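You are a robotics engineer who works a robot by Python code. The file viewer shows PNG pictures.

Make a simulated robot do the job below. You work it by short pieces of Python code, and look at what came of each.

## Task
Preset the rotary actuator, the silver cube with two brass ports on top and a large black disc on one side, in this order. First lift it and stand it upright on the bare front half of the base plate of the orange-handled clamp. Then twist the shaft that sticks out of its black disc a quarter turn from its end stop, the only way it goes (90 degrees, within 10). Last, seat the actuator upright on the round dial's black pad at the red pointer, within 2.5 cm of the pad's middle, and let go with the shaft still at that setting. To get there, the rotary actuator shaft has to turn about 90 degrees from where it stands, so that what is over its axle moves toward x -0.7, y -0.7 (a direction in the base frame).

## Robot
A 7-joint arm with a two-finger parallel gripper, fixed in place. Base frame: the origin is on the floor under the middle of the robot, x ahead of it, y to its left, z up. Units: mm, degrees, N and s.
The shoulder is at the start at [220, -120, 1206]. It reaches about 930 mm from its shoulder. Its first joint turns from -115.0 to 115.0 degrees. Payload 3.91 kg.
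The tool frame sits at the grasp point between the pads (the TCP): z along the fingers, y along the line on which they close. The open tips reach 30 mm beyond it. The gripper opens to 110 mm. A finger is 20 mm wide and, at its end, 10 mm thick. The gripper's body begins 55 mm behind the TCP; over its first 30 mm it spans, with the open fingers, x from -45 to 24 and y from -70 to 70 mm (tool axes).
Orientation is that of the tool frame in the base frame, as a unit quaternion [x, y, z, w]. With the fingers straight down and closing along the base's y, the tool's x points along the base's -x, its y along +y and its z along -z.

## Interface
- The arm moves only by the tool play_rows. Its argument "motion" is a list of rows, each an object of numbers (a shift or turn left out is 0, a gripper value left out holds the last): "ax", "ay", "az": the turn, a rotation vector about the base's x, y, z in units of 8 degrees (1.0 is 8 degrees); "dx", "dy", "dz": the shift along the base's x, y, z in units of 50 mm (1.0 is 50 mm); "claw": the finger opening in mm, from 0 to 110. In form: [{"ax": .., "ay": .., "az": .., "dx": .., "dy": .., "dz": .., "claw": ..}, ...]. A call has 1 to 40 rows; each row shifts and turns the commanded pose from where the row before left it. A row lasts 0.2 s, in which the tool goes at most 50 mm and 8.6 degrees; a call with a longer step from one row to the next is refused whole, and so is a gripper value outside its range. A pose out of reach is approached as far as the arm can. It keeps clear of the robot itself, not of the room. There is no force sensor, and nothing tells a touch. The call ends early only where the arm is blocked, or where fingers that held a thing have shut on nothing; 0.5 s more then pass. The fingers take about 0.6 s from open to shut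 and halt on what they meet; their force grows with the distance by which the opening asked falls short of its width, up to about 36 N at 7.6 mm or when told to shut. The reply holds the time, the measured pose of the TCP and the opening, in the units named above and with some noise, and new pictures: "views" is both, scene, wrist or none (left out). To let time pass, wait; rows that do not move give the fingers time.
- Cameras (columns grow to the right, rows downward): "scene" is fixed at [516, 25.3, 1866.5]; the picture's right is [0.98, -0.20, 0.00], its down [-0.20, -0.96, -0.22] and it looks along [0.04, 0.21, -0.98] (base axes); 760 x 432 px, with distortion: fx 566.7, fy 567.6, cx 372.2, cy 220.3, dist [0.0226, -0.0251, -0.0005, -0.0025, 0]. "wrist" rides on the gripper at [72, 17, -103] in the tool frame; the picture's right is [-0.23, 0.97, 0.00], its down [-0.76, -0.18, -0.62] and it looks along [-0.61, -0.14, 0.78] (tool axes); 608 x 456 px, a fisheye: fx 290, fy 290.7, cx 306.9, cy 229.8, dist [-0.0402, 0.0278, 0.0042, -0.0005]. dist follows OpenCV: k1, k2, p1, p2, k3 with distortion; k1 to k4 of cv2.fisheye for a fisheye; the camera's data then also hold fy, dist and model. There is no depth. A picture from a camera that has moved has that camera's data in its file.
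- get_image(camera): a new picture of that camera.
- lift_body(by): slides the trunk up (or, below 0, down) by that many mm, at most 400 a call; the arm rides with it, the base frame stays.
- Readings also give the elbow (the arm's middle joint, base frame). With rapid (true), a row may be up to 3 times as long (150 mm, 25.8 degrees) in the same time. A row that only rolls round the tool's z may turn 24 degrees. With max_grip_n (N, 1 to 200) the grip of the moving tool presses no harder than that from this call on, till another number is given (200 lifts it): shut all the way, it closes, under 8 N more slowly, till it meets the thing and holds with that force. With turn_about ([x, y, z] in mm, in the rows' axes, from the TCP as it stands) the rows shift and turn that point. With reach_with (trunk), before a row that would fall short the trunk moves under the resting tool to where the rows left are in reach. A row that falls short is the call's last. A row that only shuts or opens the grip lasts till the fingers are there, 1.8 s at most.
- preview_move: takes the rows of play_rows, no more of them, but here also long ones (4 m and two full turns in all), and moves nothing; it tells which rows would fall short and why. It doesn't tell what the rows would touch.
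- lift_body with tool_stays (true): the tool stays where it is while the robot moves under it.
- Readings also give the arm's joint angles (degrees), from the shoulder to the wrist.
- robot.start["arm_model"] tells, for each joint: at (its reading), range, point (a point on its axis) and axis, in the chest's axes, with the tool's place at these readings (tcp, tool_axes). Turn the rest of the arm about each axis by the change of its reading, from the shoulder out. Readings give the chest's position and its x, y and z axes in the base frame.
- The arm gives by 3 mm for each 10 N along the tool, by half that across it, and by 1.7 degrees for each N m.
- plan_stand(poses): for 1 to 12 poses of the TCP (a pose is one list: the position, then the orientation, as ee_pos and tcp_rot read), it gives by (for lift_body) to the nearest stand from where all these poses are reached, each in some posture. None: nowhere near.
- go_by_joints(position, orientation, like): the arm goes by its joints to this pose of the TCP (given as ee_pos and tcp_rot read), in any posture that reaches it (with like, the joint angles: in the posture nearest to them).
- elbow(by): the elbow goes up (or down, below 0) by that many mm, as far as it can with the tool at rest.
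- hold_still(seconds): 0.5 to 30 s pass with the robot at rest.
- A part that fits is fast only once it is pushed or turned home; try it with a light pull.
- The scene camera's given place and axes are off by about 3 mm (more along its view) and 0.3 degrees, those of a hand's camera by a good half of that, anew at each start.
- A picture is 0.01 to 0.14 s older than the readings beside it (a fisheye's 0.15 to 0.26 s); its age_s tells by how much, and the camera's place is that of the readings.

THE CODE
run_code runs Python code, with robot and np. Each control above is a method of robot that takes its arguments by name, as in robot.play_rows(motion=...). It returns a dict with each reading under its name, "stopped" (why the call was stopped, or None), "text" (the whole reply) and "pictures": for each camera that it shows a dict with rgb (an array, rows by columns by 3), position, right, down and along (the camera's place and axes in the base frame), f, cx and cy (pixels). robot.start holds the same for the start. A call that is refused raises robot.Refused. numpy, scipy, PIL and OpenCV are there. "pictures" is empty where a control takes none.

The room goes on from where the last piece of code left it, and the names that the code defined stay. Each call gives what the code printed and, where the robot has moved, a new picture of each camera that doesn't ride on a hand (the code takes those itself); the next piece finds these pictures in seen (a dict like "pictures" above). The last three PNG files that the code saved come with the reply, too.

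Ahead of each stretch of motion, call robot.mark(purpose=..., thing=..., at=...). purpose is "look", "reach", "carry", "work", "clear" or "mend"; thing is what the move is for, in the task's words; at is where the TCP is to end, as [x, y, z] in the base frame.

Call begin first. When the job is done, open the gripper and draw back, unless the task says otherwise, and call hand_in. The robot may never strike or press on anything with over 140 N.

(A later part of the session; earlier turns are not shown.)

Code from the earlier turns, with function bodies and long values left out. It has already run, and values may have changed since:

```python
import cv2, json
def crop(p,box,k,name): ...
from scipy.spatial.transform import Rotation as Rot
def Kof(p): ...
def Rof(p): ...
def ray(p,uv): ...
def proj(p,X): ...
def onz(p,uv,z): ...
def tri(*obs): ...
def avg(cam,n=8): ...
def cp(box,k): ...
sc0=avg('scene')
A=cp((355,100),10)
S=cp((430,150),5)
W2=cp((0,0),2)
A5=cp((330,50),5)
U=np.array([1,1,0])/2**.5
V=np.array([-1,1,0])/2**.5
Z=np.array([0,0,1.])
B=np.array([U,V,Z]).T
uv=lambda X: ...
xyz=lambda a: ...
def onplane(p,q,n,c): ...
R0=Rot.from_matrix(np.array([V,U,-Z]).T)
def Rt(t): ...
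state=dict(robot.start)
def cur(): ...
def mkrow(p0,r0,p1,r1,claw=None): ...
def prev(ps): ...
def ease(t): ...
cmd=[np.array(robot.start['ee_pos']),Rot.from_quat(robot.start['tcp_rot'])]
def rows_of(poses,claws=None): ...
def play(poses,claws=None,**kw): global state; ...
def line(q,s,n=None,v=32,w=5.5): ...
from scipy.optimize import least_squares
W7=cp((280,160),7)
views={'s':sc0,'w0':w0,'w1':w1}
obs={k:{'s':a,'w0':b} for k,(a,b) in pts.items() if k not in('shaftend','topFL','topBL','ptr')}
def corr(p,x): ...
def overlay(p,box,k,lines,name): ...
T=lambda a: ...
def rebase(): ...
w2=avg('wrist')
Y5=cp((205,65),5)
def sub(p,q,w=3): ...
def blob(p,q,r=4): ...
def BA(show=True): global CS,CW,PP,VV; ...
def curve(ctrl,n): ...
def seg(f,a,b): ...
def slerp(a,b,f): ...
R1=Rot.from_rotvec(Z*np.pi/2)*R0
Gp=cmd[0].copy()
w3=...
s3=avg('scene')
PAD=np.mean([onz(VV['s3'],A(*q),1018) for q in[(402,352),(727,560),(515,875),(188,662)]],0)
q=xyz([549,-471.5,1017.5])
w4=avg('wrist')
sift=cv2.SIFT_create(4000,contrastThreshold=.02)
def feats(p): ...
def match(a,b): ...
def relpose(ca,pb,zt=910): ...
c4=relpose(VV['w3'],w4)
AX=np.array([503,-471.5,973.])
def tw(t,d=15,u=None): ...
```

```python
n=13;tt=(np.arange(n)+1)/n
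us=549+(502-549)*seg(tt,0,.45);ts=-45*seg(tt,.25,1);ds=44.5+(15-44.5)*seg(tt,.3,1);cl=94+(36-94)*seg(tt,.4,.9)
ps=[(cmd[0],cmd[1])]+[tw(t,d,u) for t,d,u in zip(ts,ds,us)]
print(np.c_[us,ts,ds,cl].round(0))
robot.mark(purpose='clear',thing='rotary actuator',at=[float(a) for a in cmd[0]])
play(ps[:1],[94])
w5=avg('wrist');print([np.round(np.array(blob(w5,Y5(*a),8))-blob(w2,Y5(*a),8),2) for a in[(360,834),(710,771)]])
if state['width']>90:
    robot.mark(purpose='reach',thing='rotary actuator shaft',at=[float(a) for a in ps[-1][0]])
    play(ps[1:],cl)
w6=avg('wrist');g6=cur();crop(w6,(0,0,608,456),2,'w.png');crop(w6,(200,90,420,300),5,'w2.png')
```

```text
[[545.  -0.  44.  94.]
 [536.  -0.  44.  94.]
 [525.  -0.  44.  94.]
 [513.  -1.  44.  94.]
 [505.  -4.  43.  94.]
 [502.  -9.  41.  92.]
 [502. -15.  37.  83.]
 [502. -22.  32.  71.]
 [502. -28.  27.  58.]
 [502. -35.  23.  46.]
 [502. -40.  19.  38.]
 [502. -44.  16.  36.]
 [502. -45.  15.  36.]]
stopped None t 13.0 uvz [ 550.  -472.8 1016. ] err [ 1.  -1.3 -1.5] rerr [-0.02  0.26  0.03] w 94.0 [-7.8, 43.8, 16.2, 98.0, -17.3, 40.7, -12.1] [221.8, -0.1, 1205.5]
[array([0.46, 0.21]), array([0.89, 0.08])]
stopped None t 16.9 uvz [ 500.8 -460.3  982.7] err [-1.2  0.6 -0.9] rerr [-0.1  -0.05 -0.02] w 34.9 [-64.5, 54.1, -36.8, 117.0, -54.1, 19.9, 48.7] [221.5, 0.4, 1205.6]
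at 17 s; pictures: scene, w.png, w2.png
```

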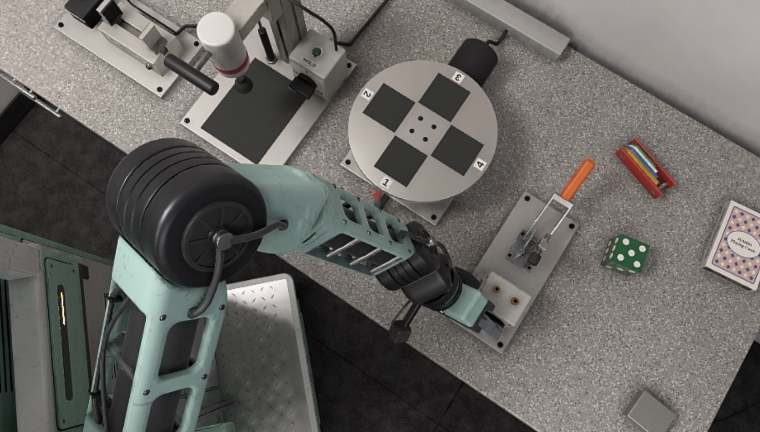

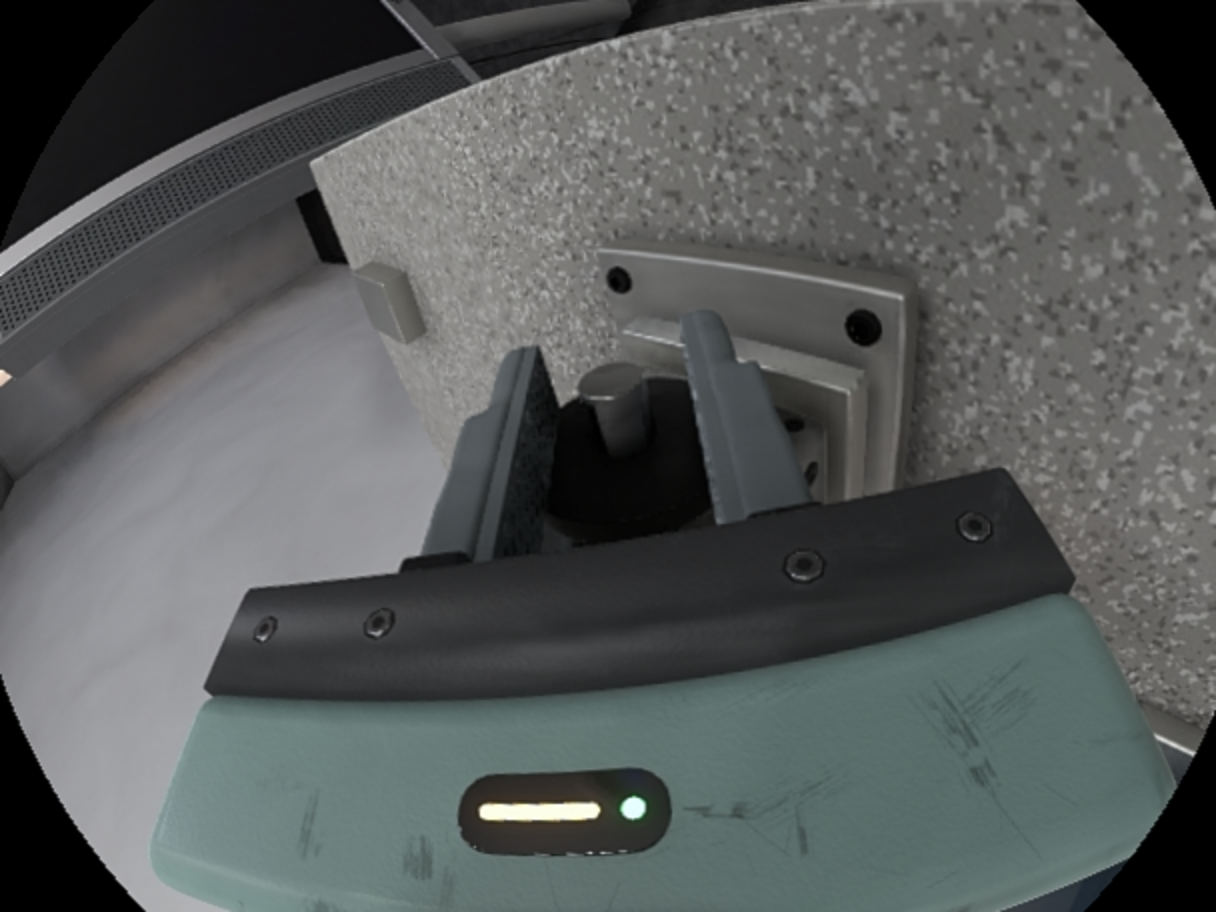

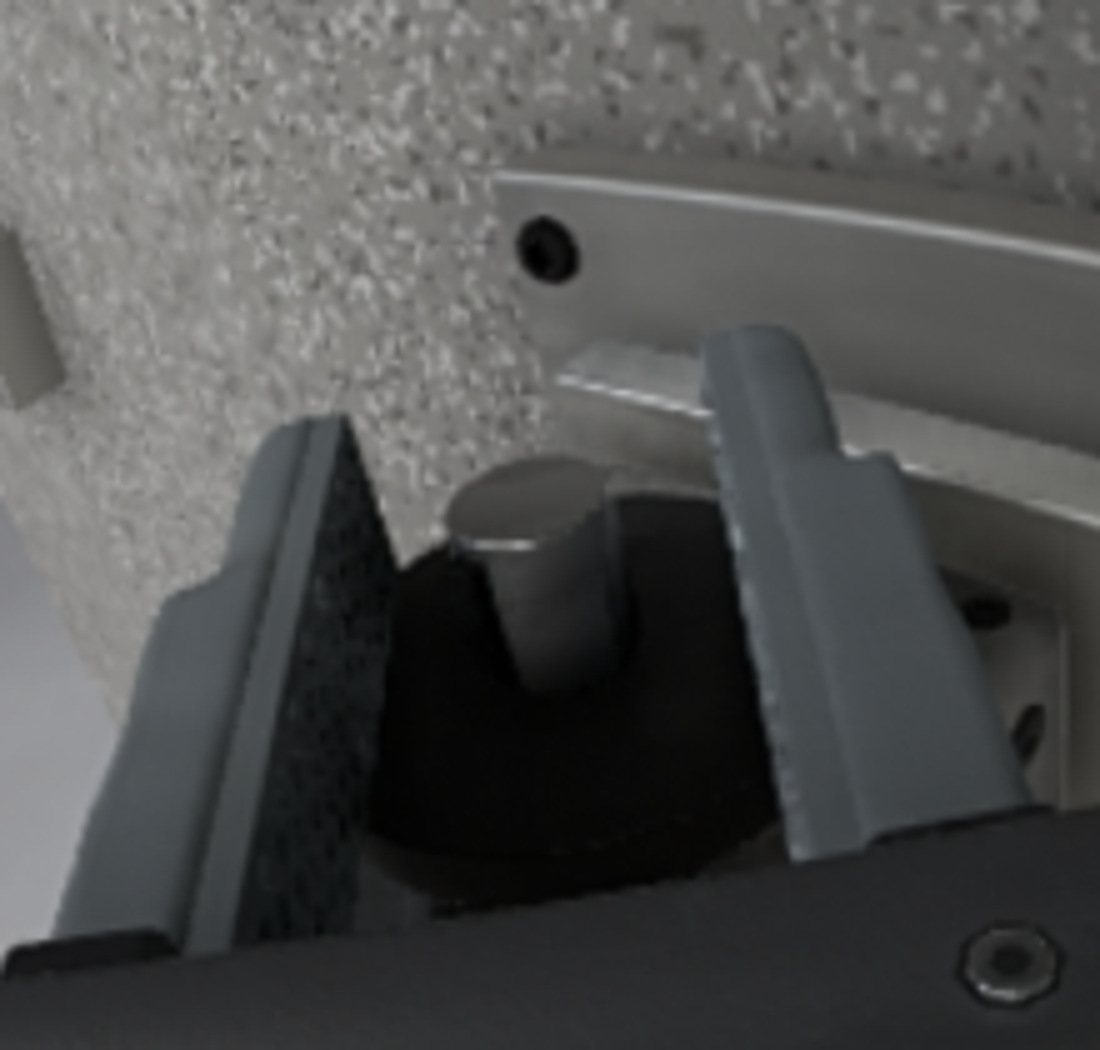

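```python
Z5=cp((200,90),5);Y4=cp((205,30),4)
views['w5']=w5;views['w6']=w6
obs['plFL']['w5']=blob(w5,Y4(583,124),10);obs['plFR']['w5']=blob(w5,Y4(79,247),10)
obs['plFL']['w6']=blob(w6,W2(862,328),12);obs['plFR']['w6']=blob(w6,Z5(548,250),9)
a,b=match(w5,w6);c5=corr(w5,CW);c6=corr(w6,CW);good=[]
for x,y in zip(a,b):
    if np.linalg.norm(x-y)<5: continue
    X,e=tri((c5,x),(c6,y))
    if max(e)<2 and abs(X[2]-910)<8: good.append((x,y,X))
print(len(good),np.median([g[2][2] for g in good]))
for i,g in enumerate(good[::max(1,len(good)//25)]): obs['t%d'%i]={'w5':tuple(g[0]),'w6':tuple(g[1])}
BA()
print(uv(PP['plFL']),uv(PP['plFR']),np.median([PP[k][2] for k in PP if k[0]=='t']))
def circ(c,r): return [xyz(np.array(c)+[0,r*np.cos(t),r*np.sin(t)]) for t in np.linspace(0,2*np.pi,25)]
def gam(p,g=.55):
    q=dict(p);q['rgb']=(255*(p['rgb']/255.)**g).astype(np.uint8);return q
L=[(circ([498,-471.5,973],8),'red'),(circ([516,-471.5,973],8),'red'),(circ([516,-471.5,973],29),'yellow')]
overlay(gam(VV['w5']),(235,65,360,160),9,L,'w.png');overlay(gam(VV['w6']),(255,170,380,280),9,L,'w2.png')
```

```text
346 909.8
scene [-2.   -0.59 -3.8   0.12 -0.11 -0.05] wrist [ 0.99  1.24  1.27 -0.02  0.1   0.24] sd [0.61 0.75 0.91 0.1  0.11 0.13] rms px 0.12
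[[ 0.18  0.15  0.03 -0.05  0.08  0.09]
 [ 0.41 -0.32 -0.18  0.03 -0.05  0.04]
 [-0.99  0.23  0.22 -0.03 -0.03 -0.  ]
 [-0.04 -0.39  0.1   0.02  0.1   0.03]
 [-0.05  0.48 -0.54  0.04  0.03  0.02]
 [ 0.25 -0.05  0.37  0.   -0.07 -0.03]]
[ 500.5 -427.7  923. ] [ 500.2 -515.2  923.2] 910.218757691849
at 17 s; pictures: w.png, w2.png
```

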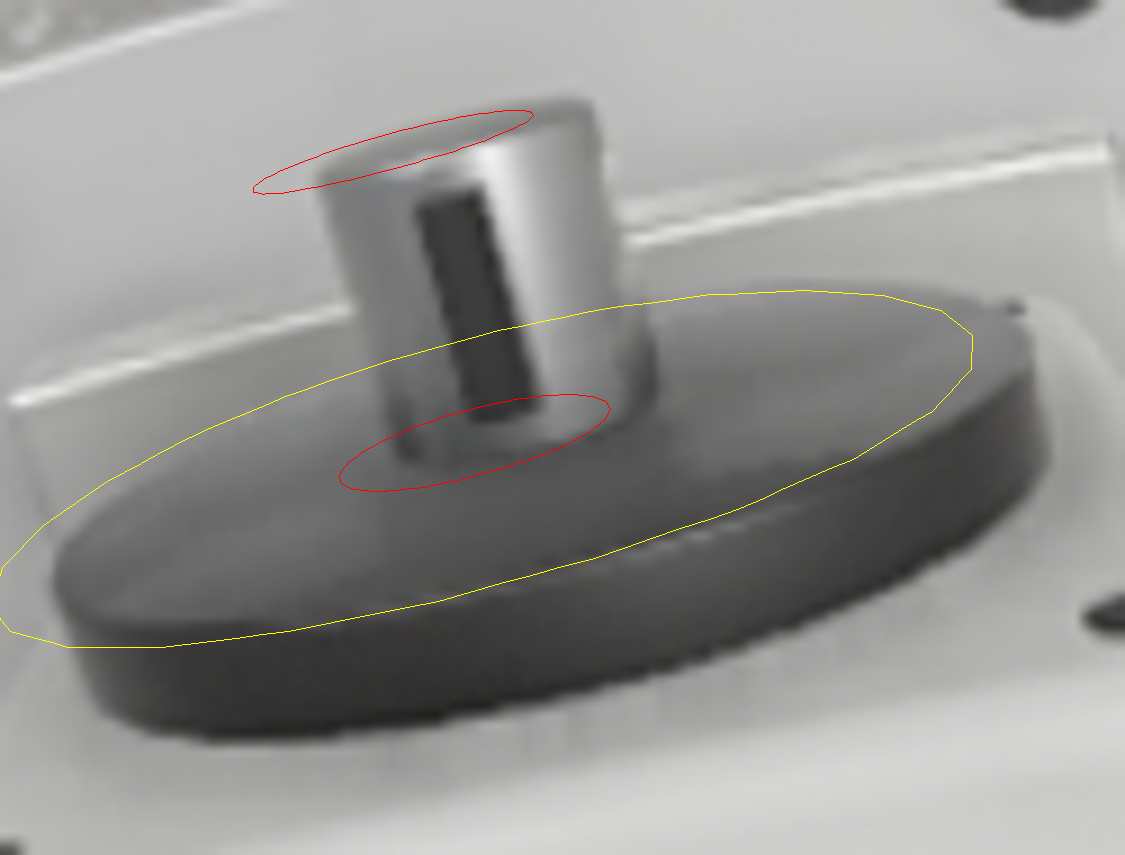

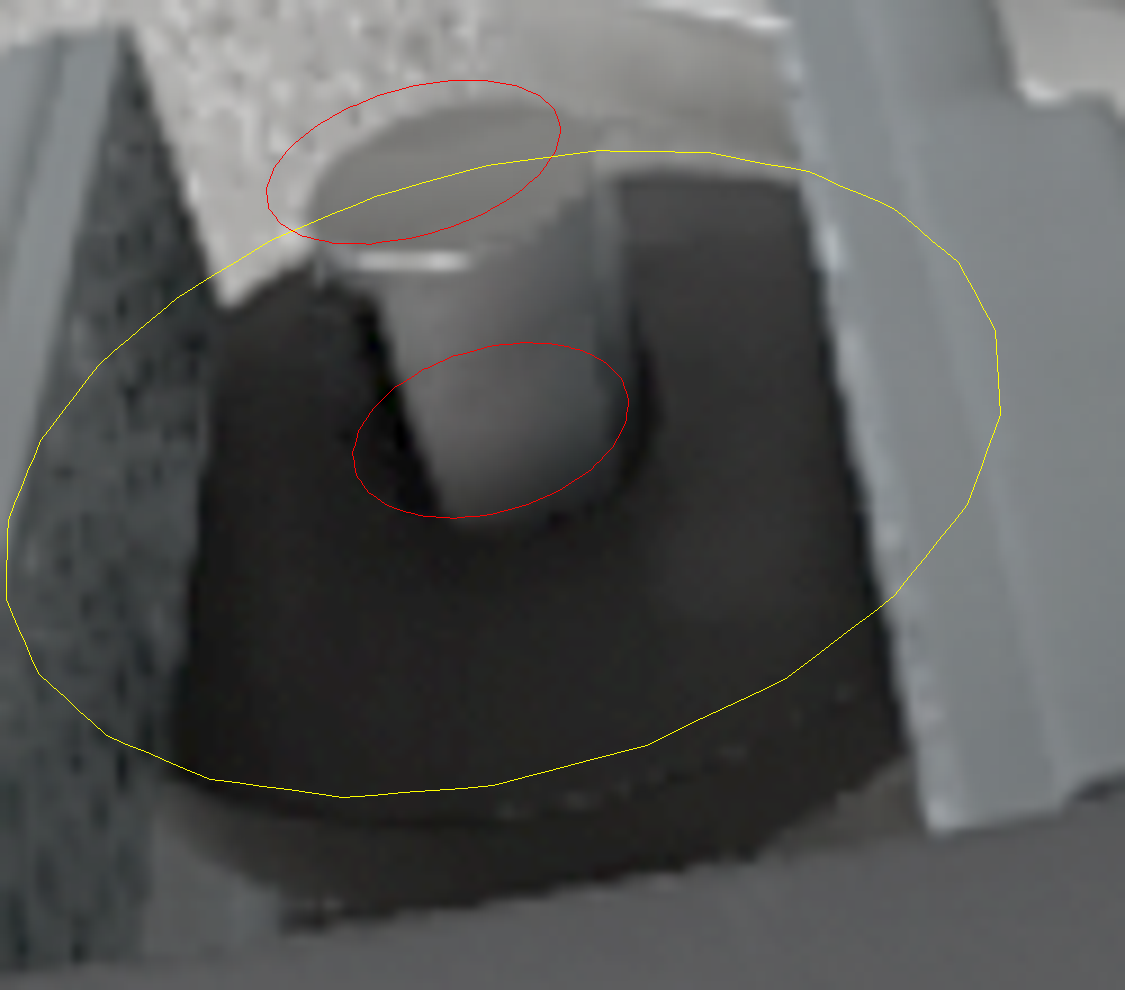

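```python
E5=cp((235,65),9);E6=cp((255,170),9)
E,e=tri((VV['w5'],E5(456,140)),(VV['w6'],E6(456,184)));print(uv(E),e)
E2,e=tri((VV['w5'],E5(543,453)),(VV['w6'],E6(528,456)));print('base rough',uv(E2),e)
cm={'w0':(np.array(robot.start['ee_pos']),Rot.from_quat(robot.start['tcp_rot'])),'w1':(xyz([647,-227,1160]),R0),'w2':(Gp,R0),'w3':(xyz([548,-472.5,1040]),R1),'w5':(xyz([549,-471.5,1017.5]),R1),'w6':tw(-45,15,502)}
for k,(p,r) in cm.items(): print(k,r.inv().apply(VV[k]['position']-p).round(1),(np.degrees((r.inv()*Rot.from_matrix(Rof(VV[k]))).as_rotvec())).round(2))
print('shaft end in cmd tool',cm['w6'][1].inv().apply(E-cm['w6'][0]).round(1),cm['w5'][1].inv().apply(E-cm['w5'][0]).round(1))
# finger edges -> camera place in the tool
Rtc=Rot.from_matrix([ (r.inv()*Rot.from_matrix(Rof(VV[k]))).as_matrix() for k,(p,r) in cm.items()]).mean()
def toolcam(pos):
    q=dict(w6);q['position']=np.array(pos,float);q['right'],q['down'],q['along']=Rtc.as_matrix().T;return q
F1=cp((140,170),8);F2=cp((400,130),8)
for pos in([70.6,16.5,-102.5],):
    tc=toolcam(pos)
    print('tip edges open',[onz(tc,q,30).round(1) for q in(F1(552,200),F1(607,315),F2(92,180),F2(98,330))])
    print('tips now',[onz(tc,q,30).round(1) for q in(E6(152,85),E6(205,240),Z5(700,350),Z5(702,395))])
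    print('back edge',[onplane(tc,q,np.array([0,1.,0]),y).round(1) for q,y in((F1(562,540),-55),(F1(450,870),-55),(F2(240,630),55),(F2(360,850),55))])
    print('held ports',[onz(tc,Y5(*a),0).round(1) for a in[(360,834),(710,771)]],[onz(tc,Y5(*a),13.3).round(1) for a in[(131,485),(780,341)]])
    for k in('w5','w6'): print('shaft end in tool',k,(tc['position']+Rtc.apply((E-VV[k]['position'])@Rof(VV[k]))).round(1))
```

```text
[ 498.3 -467.9  973.4] [0.1, 0.1]
base rough [ 517.2 -468.1  973.3] [0.5, 0.5]
w0 [  70.9   19.  -102.7] [-27.82 -34.42  98.96]
w1 [  72.9   18.4 -103.8] [-27.76 -34.61  98.92]
w2 [  70.7   17.8 -102.7] [-27.34 -34.46  98.93]
w3 [  70.6   17.3 -102.2] [-27.61 -34.23  99.54]
w5 [  70.    18.4 -101.9] [-27.53 -34.29  98.88]
w6 [  70.9   19.  -103.9] [-27.5  -34.72  98.88]
shaft end in cmd tool [ 3.7  2.3 12.2] [50.7  3.6 44.1]
tip edges open [array([  4.8, -54.8,  30. ]), array([ -5.2, -54.7,  30. ]), array([ 4.8, 56.6, 30. ]), array([-6.4, 56.4, 30. ])]
tips now [array([  4.8, -17.5,  30. ]), array([ -6.1, -17.5,  30. ]), array([ 7.5, 19. , 30. ]), array([ 2.5, 18.3, 30. ])]
back edge [array([ -9.9, -55. ,  10.5]), array([-10.5, -55. , -18.5]), array([-8.8, 55. , -1.5]), array([ -9. ,  55. , -20.6])]
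held ports [array([ -6.7, -15.6,   0. ]), array([-7.1, 16.6,  0. ])] [array([ 26.5, -28.4,  13.3]), array([26.1, 29.8, 13.3])]
shaft end in tool w5 [51.1  1.6 43.4]
shaft end in tool w6 [ 3.6  0.3 13.8]
at 17 s; pictures: none, as the robot has not moved
```

```python
s6=avg('scene')
def tw2(t,d=15,u=503.3):
    p,r=tw(t,d,u);return p+V*np.interp(t,[-45,0,45],[-.1,1.1,2.5])+Z*np.interp(t,[-45,0,45],[0,-.8,-1.2]),r
robot.mark(purpose='reach',thing='rotary actuator shaft',at=[float(a) for a in tw2(-45)[0]])
play([tw2(-45),tw2(-45)],[26,0])
w7=avg('wrist')
if 12<state['width']<20:
    robot.mark(purpose='work',thing='rotary actuator shaft',at=[float(a) for a in tw2(45)[0]])
    play([tw2(t) for t in(-44,-42,-39,-35.5,-32,-28.5,-25,-22,-20)])
w8=avg('wrist');s8=avg('scene')
crop(gam(w7,.7),(200,90,480,300),4,'w.png');crop(gam(w8,.7),(200,90,480,300),4,'w2.png')
crop(np.hstack([s6['rgb'][255:365,445:555],s8['rgb'][255:365,445:555]]),(0,0,220,110),6,'a.png')
```

```text
stopped None t 17.6 uvz [ 502.5 -463.2  982.7] err [-0.8 -2.2 -0.9] rerr [-0.04  0.09  0.04] w 16.0 [-64.1, 54.0, -36.6, 116.7, -54.0, 20.1, 48.2] [221.5, 0.3, 1205.7]
stopped None t 19.7 uvz [ 503.8 -465.6  985.9] err [ 0.5  0.2 -0.8] rerr [-0.21  0.25 -0.14] w 15.7 [-30.6, 41.3, -6.6, 113.6, -39.1, 23.7, 16.7] [221.6, 0.1, 1205.5]
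at 20 s; pictures: scene, w.png, w2.png, a.png
```

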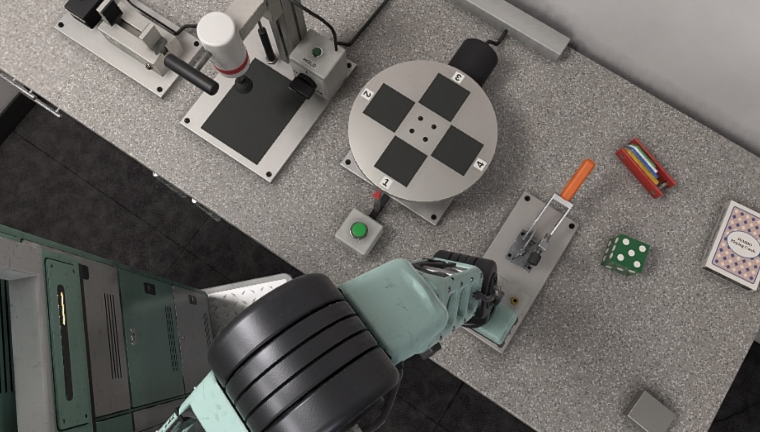

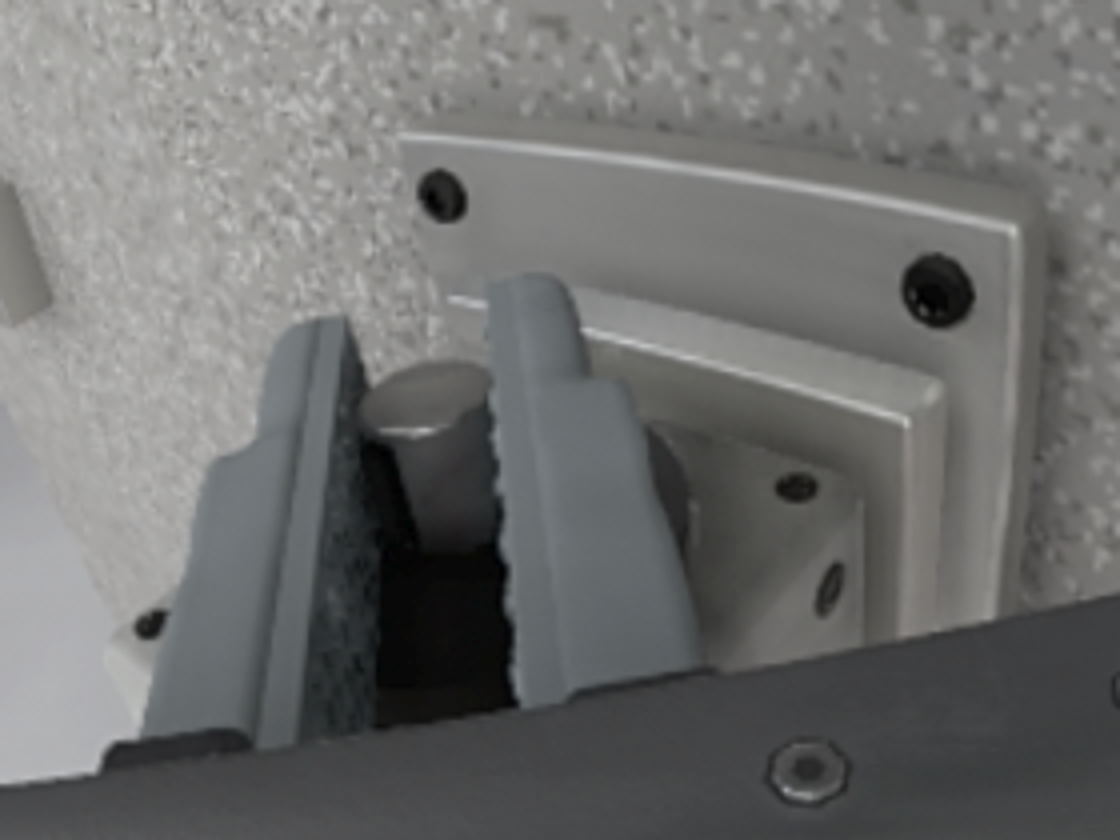

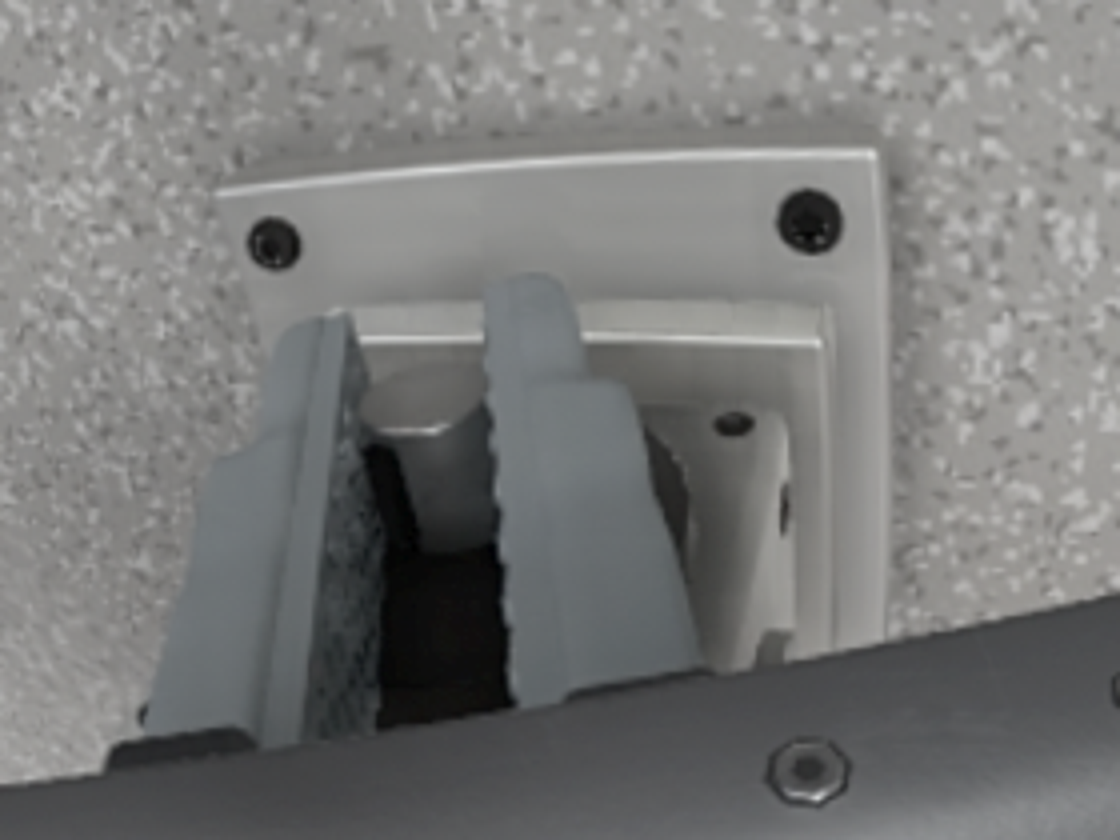

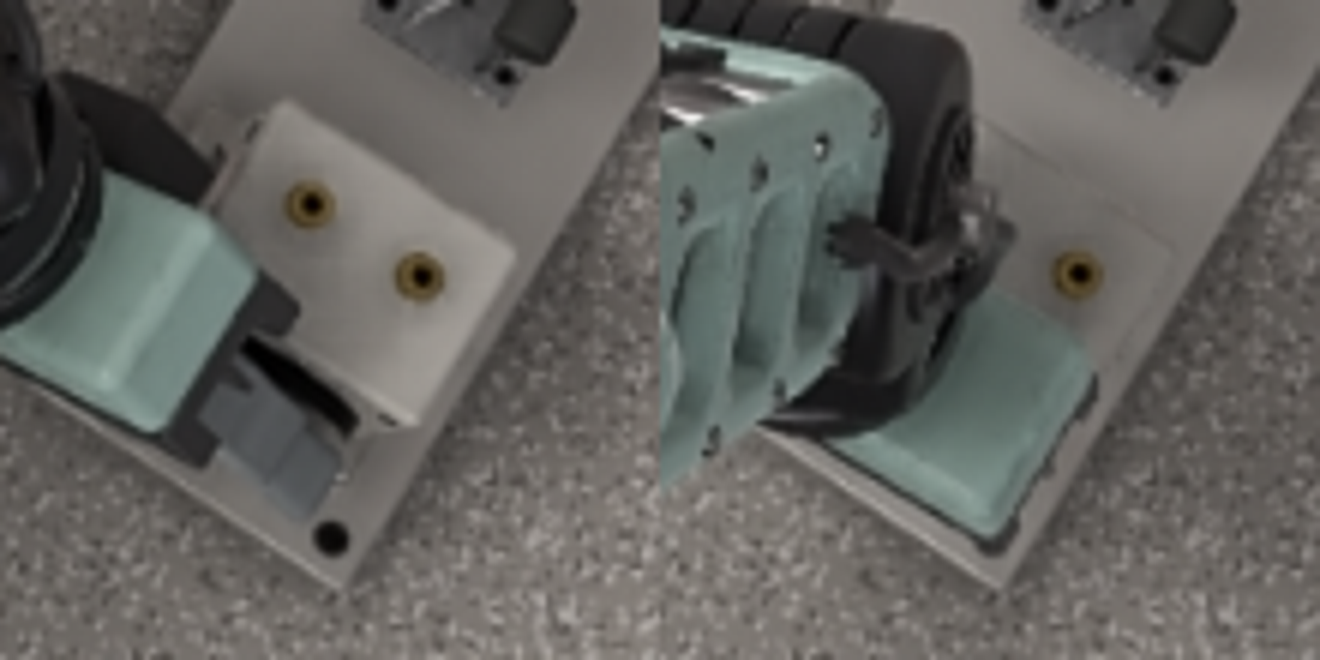

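```python
st=np.r_[1.5,3,[4]*14,3,1.5];ts=-20+np.cumsum(st);print(ts[-1])
robot.mark(purpose='work',thing='rotary actuator shaft',at=[float(a) for a in tw2(45)[0]])
play([tw2(t) for t in ts])
w9=avg('wrist');s9=avg('scene')
crop(gam(w9,.7),(130,90,410,300),4,'w.png');crop(w9,(0,0,608,456),2,'w2.png')
crop(np.hstack([gam(w7,.6)['rgb'][165:245,275:335],gam(w9,.6)['rgb'][165:245,275:335]]),(0,0,120,80),10,'a.png')
```

```text
45.0
stopped None t 23.6 uvz [ 501.3 -480.   983. ] err [-2.  -0.4  0.6] rerr [-0.01  0.07  0.33] w 15.6 [20.7, 65.7, 39.4, 85.0, -1.2, 66.6, -36.4] [221.6, -0.4, 1205.7]
at 24 s; pictures: scene, w.png, w2.png, a.png
```

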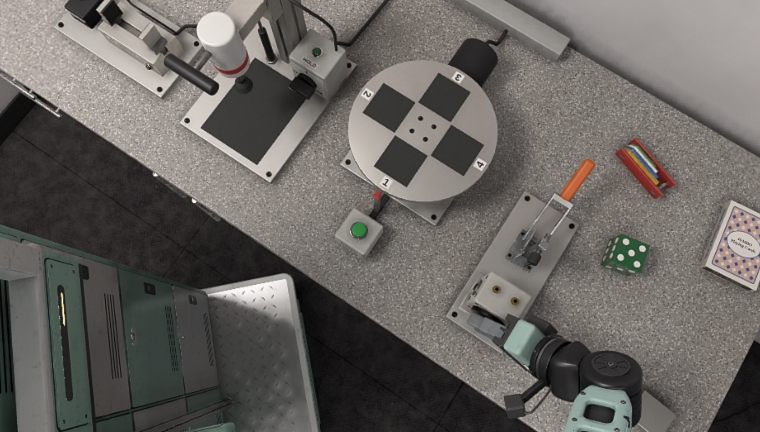

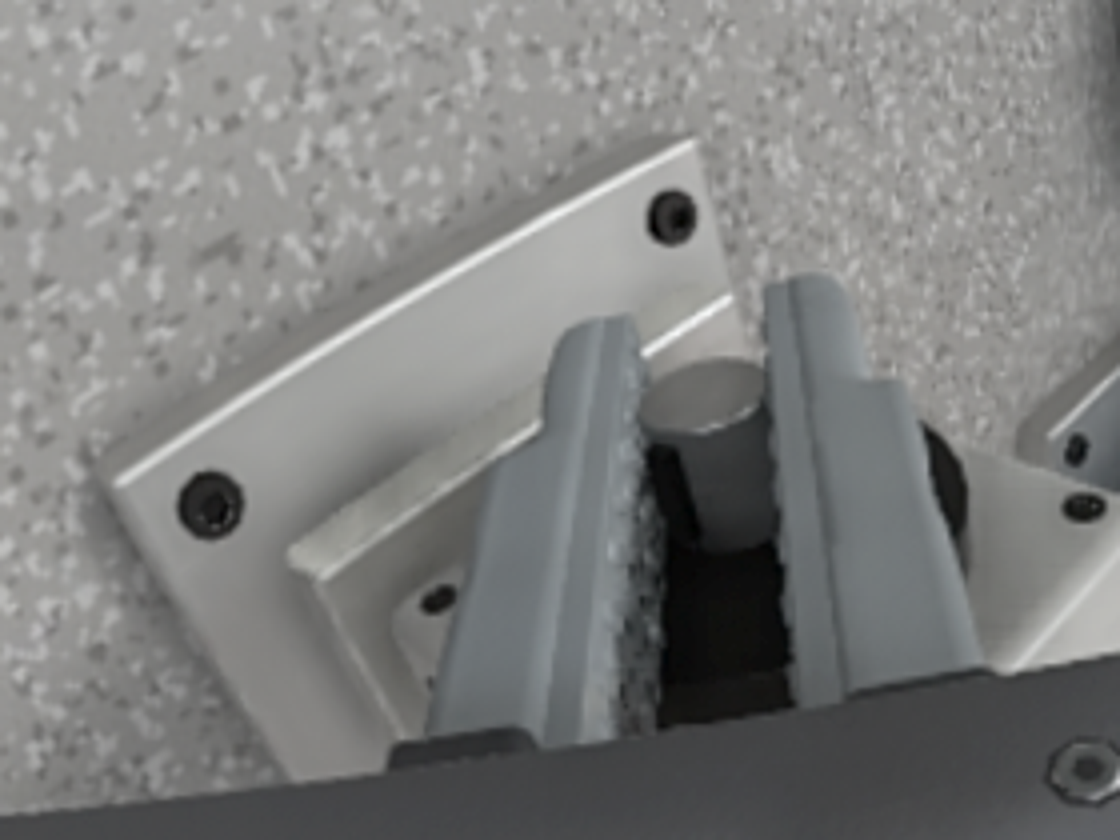

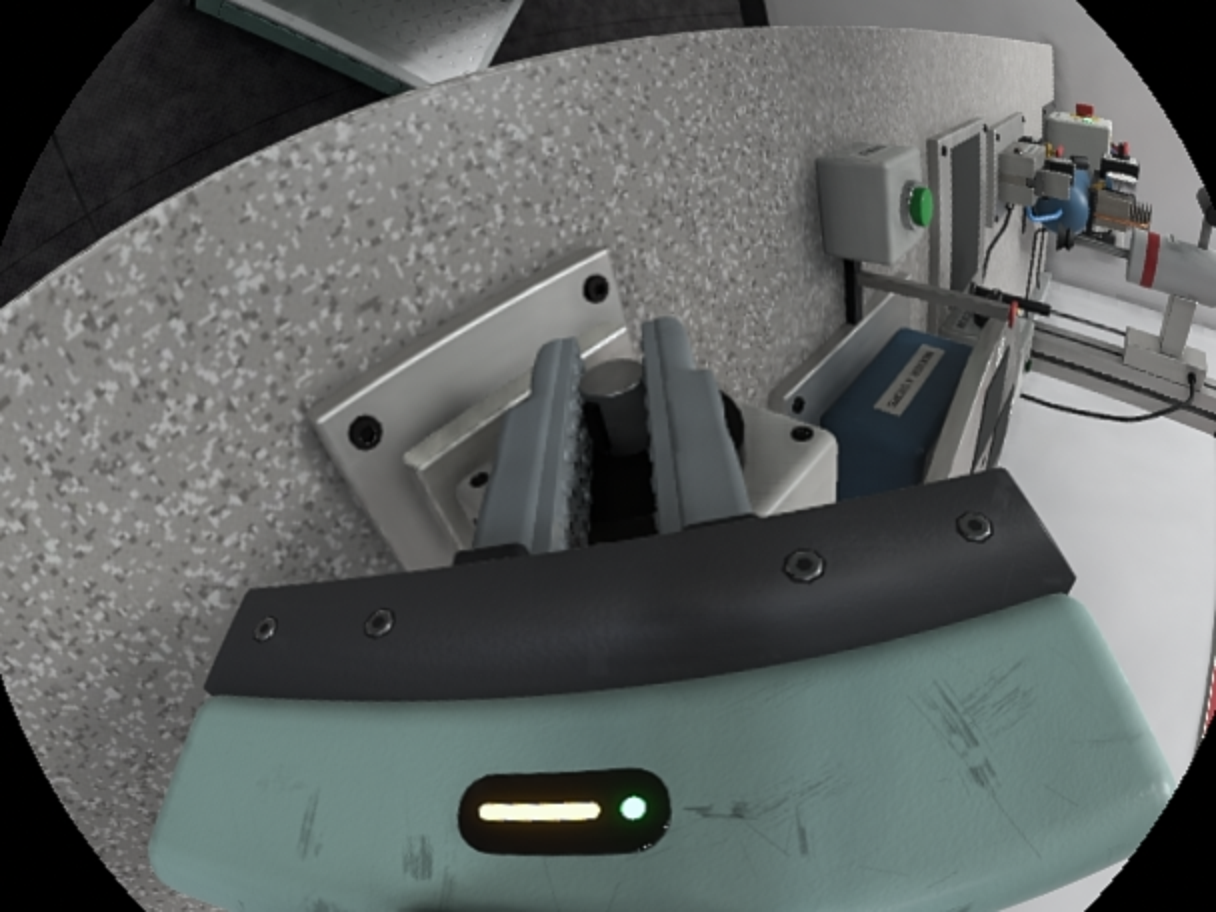

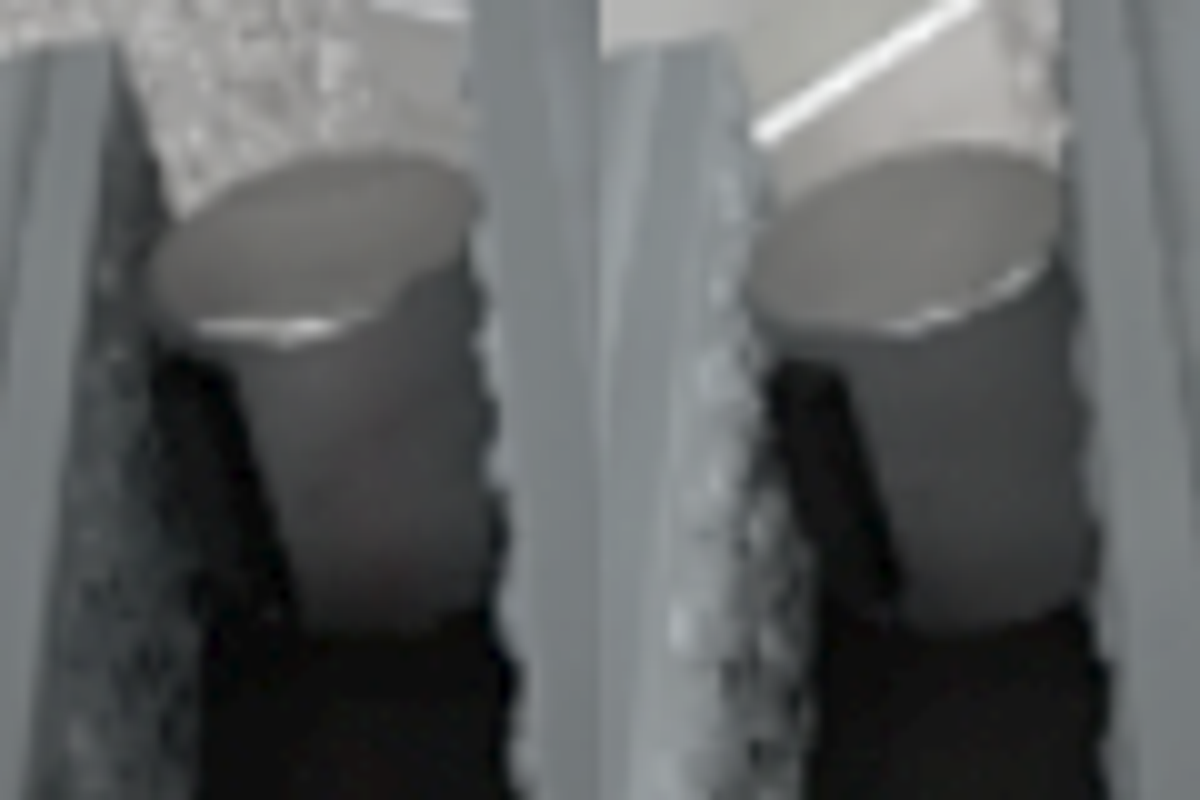

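```python
from scipy.ndimage import map_coordinates
def keyedge(p):
    g=p['rgb'].astype(float).mean(2);out=[]
    for y in range(204,222,2):
        x0=300.6+(y-212.5)*.29;xs=np.arange(x0-4,x0+5,.05);pr=map_coordinates(g,[np.full_like(xs,y),xs],order=1)
        h=(pr[:30].min()+pr[-40:].mean())/2;i=np.where(pr<h)[0].max();out.append(xs[i]-x0)
    return np.round(out,2),np.mean(out).round(2)
for n,p in dict(w6=w6,w7=w7,w8=w8,w9=w9).items(): print(n,keyedge(p))
tc=toolcam([70.6,15.8,-102.5])
for a in(-35,-30,-25,-20):
    q=proj(tc,[[x,8.3*np.sin(np.radians(a)),13.8-8.3*np.cos(np.radians(a))] for x in(3,-10)]);print(a,np.interp(212.5,q[:,1],q[:,0])-300.6)
C7=cp((200,90),4);C9=cp((130,90),4)
c7=relpose(VV['w5'],w7,910.2);c9=relpose(VV['w5'],w9,910.2)
print('hand turn',np.degrees(Rot.from_matrix(Rof(c9)@Rof(c7).T).as_rotvec())@B)
print('w5',[uv(onplane(VV['w5'],blob(w5,Y5(*a),8),U,523.5)) for a in[(131,485),(780,341)]])
print('w7',[uv(onplane(c7,C7(*a),U,523.5)) for a in[(796,488),(152,623)]],[uv(onplane(c7,C7(*a),U,515)) for a in[(448,298),(908,421)]])
print('w9',[uv(onplane(c9,C9(*a),U,523.5)) for a in[(438,599),(1084,507)]],[uv(onplane(c9,C9(*a),U,515)) for a in[(318,580),(731,297)]])
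S6=cp((445,255),6)
for s in(s6,s9): print([uv(onz(corr(s,CS),blob(s,S6(*a),3),1018.6)) for a in[(312,203),(422,275)]])
```

```text
w6 (array([-0.95, -1.25, -1.05, -1.5 , -1.15, -1.4 , -1.3 , -1.2 , -1.  ]), np.float64(-1.2))
w7 (array([0.5 , 0.7 , 0.45, 0.35, 0.5 , 0.35, 0.6 , 0.25, 0.65]), np.float64(0.48))
w8 (array([1.2 , 1.2 , 1.2 , 1.2 , 1.05, 1.1 , 0.95, 1.3 , 0.95]), np.float64(1.13))
w9 (array([1.6 , 1.6 , 1.75, 1.75, 1.75, 1.6 , 1.9 , 1.7 , 1.95]), np.float64(1.73))
-35 -0.905793081446518
-30 0.29546694879348934
-25 1.5980267015463596
-20 2.990816286026302
n 318 med 0.09 [ 1.88  0.42 -0.41 -0.07 -0.04 -0.17]
n 527 med 0.08 [ 1.42 -2.71  2.7  -0.53 -0.51 -0.63]
hand turn [ 8.93435076e+01 -4.54717880e-02  3.19945821e-01]
w5 [array([ 523.5, -498.3, 1002.2]), array([ 523.5, -439.1, 1002.8])]
w7 [array([ 523.5, -439.8,  940.7]), array([ 523.5, -498.9, 1004.8])] [array([ 515. , -510.6,  931.2]), array([ 515. , -428.1,  931.3])]
w9 [array([ 523.5, -496.3,  939.9]), array([ 523.5, -437.5, 1004.3])] [array([ 515. , -508.1,  931.2]), array([ 515. , -425.8,  930.9])]
[array([ 555.3, -452.4, 1018.6]), array([ 555. , -484.5, 1018.6])]
[array([ 555. , -452.4, 1018.6]), array([ 555. , -484.5, 1018.6])]
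at 24 s; pictures: none, as the robot has not moved
```

```python
robot.mark(purpose='work',thing='rotary actuator shaft',at=[float(a) for a in tw2(51)[0]])
play([tw2(t) for t in(46.5,49.5,51)])
w10=avg('wrist');s10=avg('scene');print(keyedge(w10))
c10=relpose(VV['w5'],w10,910.2)
print('hand turn',np.degrees(Rot.from_matrix(Rof(c10)@Rof(c7).T).as_rotvec())@B)
print([uv(onz(corr(s10,CS),blob(s10,S6(*a),3),1018.6)) for a in[(312,203),(422,275)]])
crop(gam(w10,.7),(130,90,410,300),4,'w.png')
```

```text
stopped None t 24.5 uvz [ 502.6 -482.5  981.5] err [-0.7 -1.9  0.3] rerr [0.17 0.1  0.32] w 15.6 [21.7, 69.2, 40.5, 81.4, 1.0, 71.8, -37.9] [221.6, -0.4, 1205.6]
(array([1.6 , 1.65, 1.7 , 1.7 , 1.85, 1.6 , 1.95, 1.6 , 2.  ]), np.float64(1.74))
n 447 med 0.09 [ 1.34 -1.51  3.03 -0.4  -0.49 -0.77]
hand turn [ 9.54200032e+01 -4.34532854e-02  3.86762803e-01]
[array([ 555.1, -452.5, 1018.6]), array([ 555. , -484.6, 1018.6])]
at 25 s; pictures: scene, w.png
```

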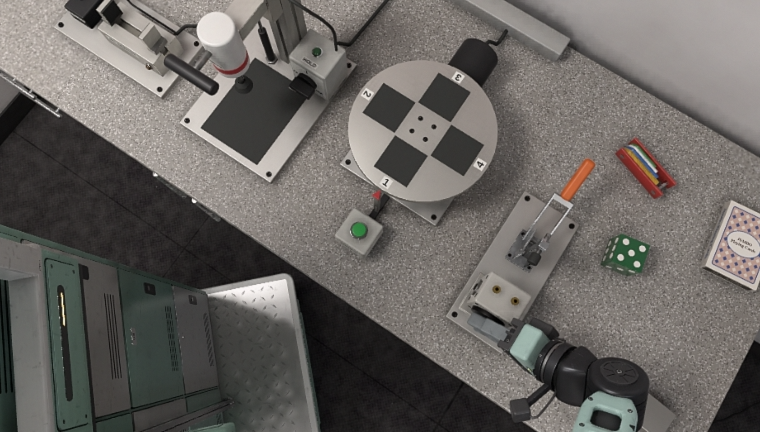

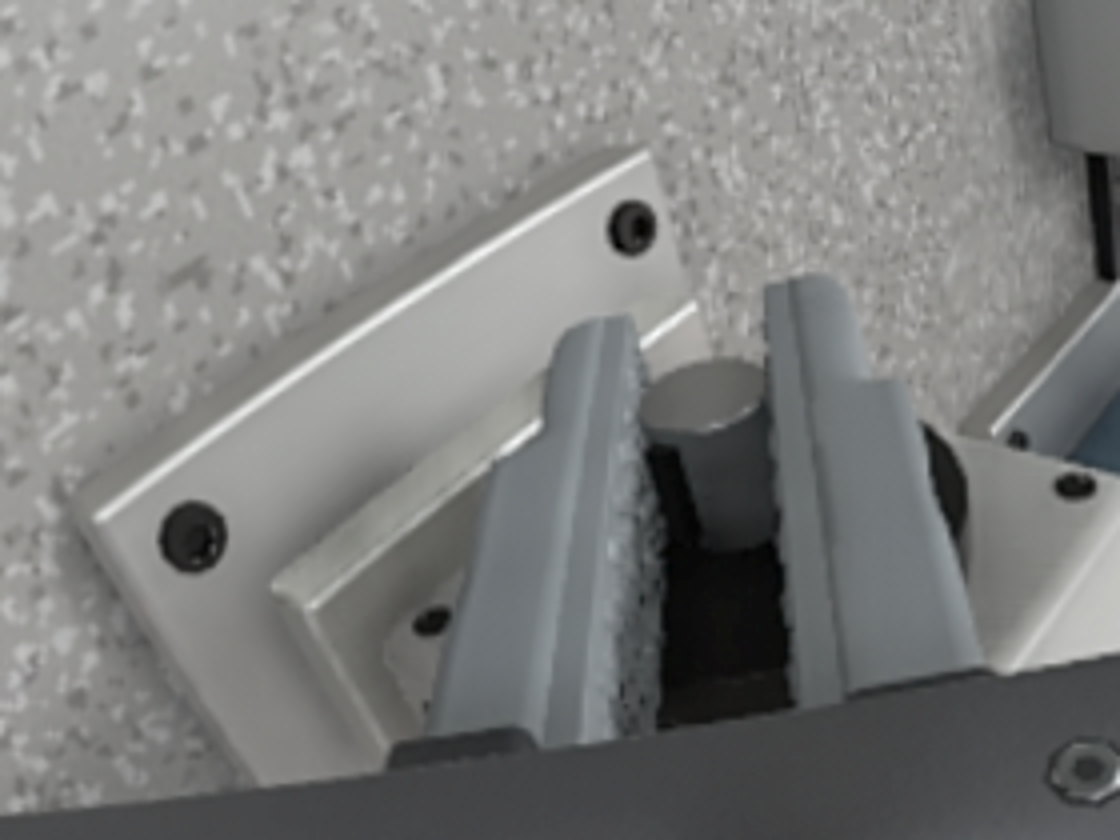

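```python
robot.mark(purpose='clear',thing='rotary actuator shaft',at=[float(a) for a in cmd[0]])
play([(cmd[0],cmd[1])],[38])
w11=avg('wrist');ke=keyedge(w11);print(ke)
crop(np.hstack([gam(w6,.6)['rgb'][165:245,275:335],gam(w11,.6)['rgb'][165:245,275:335]]),(0,0,120,80),10,'a.png')
if abs(ke[1]-1.74)<2.5 and np.std(ke[0])<.6:
    n=13;tt=(np.arange(n)+1)/n
    us=503.3-1.5*seg(tt,0,.3)+(549-501.8)*seg(tt,.55,1);a=seg(tt,0,.8);a=.6*a+.4*np.clip(tt/.77,0,1);ts=51*(1-a);ds=15+(45-15)*seg(tt,0,.7);cl=38+(94-38)*seg(tt,0,.4)
    ps=[]
    for t,d,u in zip(ts,ds,us):
        p,r=tw(t,d,u);ps.append((p+V*(1+1.5*t/51)-Z*1.2*t/51,r))
    robot.mark(purpose='reach',thing='rotary actuator',at=[float(a) for a in ps[-1][0]])
    play(ps,cl)
    w12=avg('wrist');crop(w12,(0,0,608,456),2,'w.png')
    crop(np.hstack([gam(w5,.7)['rgb'][65:130,258:320],gam(w12,.7)['rgb'][65:130,258:320]]),(0,0,124,65),10,'w2.png')
    print([np.round(np.array(blob(w12,Y5(*a),8))-blob(w2,Y5(*a),8),2) for a in[(360,834),(710,771)]])
```

```text
stopped None t 26.0 uvz [ 503.8 -481.2  979.5] err [ 0.5 -0.5 -1.7] rerr [0.05 0.48 0.46] w 38.3 [21.4, 69.3, 40.3, 81.2, 0.8, 71.8, -37.5] [221.9, -0.4, 1205.5]
(array([3.8 , 3.95, 3.95, 3.75, 3.85, 3.8 , 3.8 , 3.8 , 3.9 ]), np.float64(3.84))
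stopped None t 29.0 uvz [ 548.8 -471.3 1017.1] err [-0.2 -0.8 -0.9] rerr [-0.08  0.41 -0.18] w 93.4 [-5.3, 44.5, 20.0, 98.0, -21.5, 41.6, -8.5] [221.8, 0.0, 1205.5]
[array([0.22, 5.77]), array([-0.02,  4.78])]
at 29 s; pictures: scene, a.png, w.png, w2.png
```

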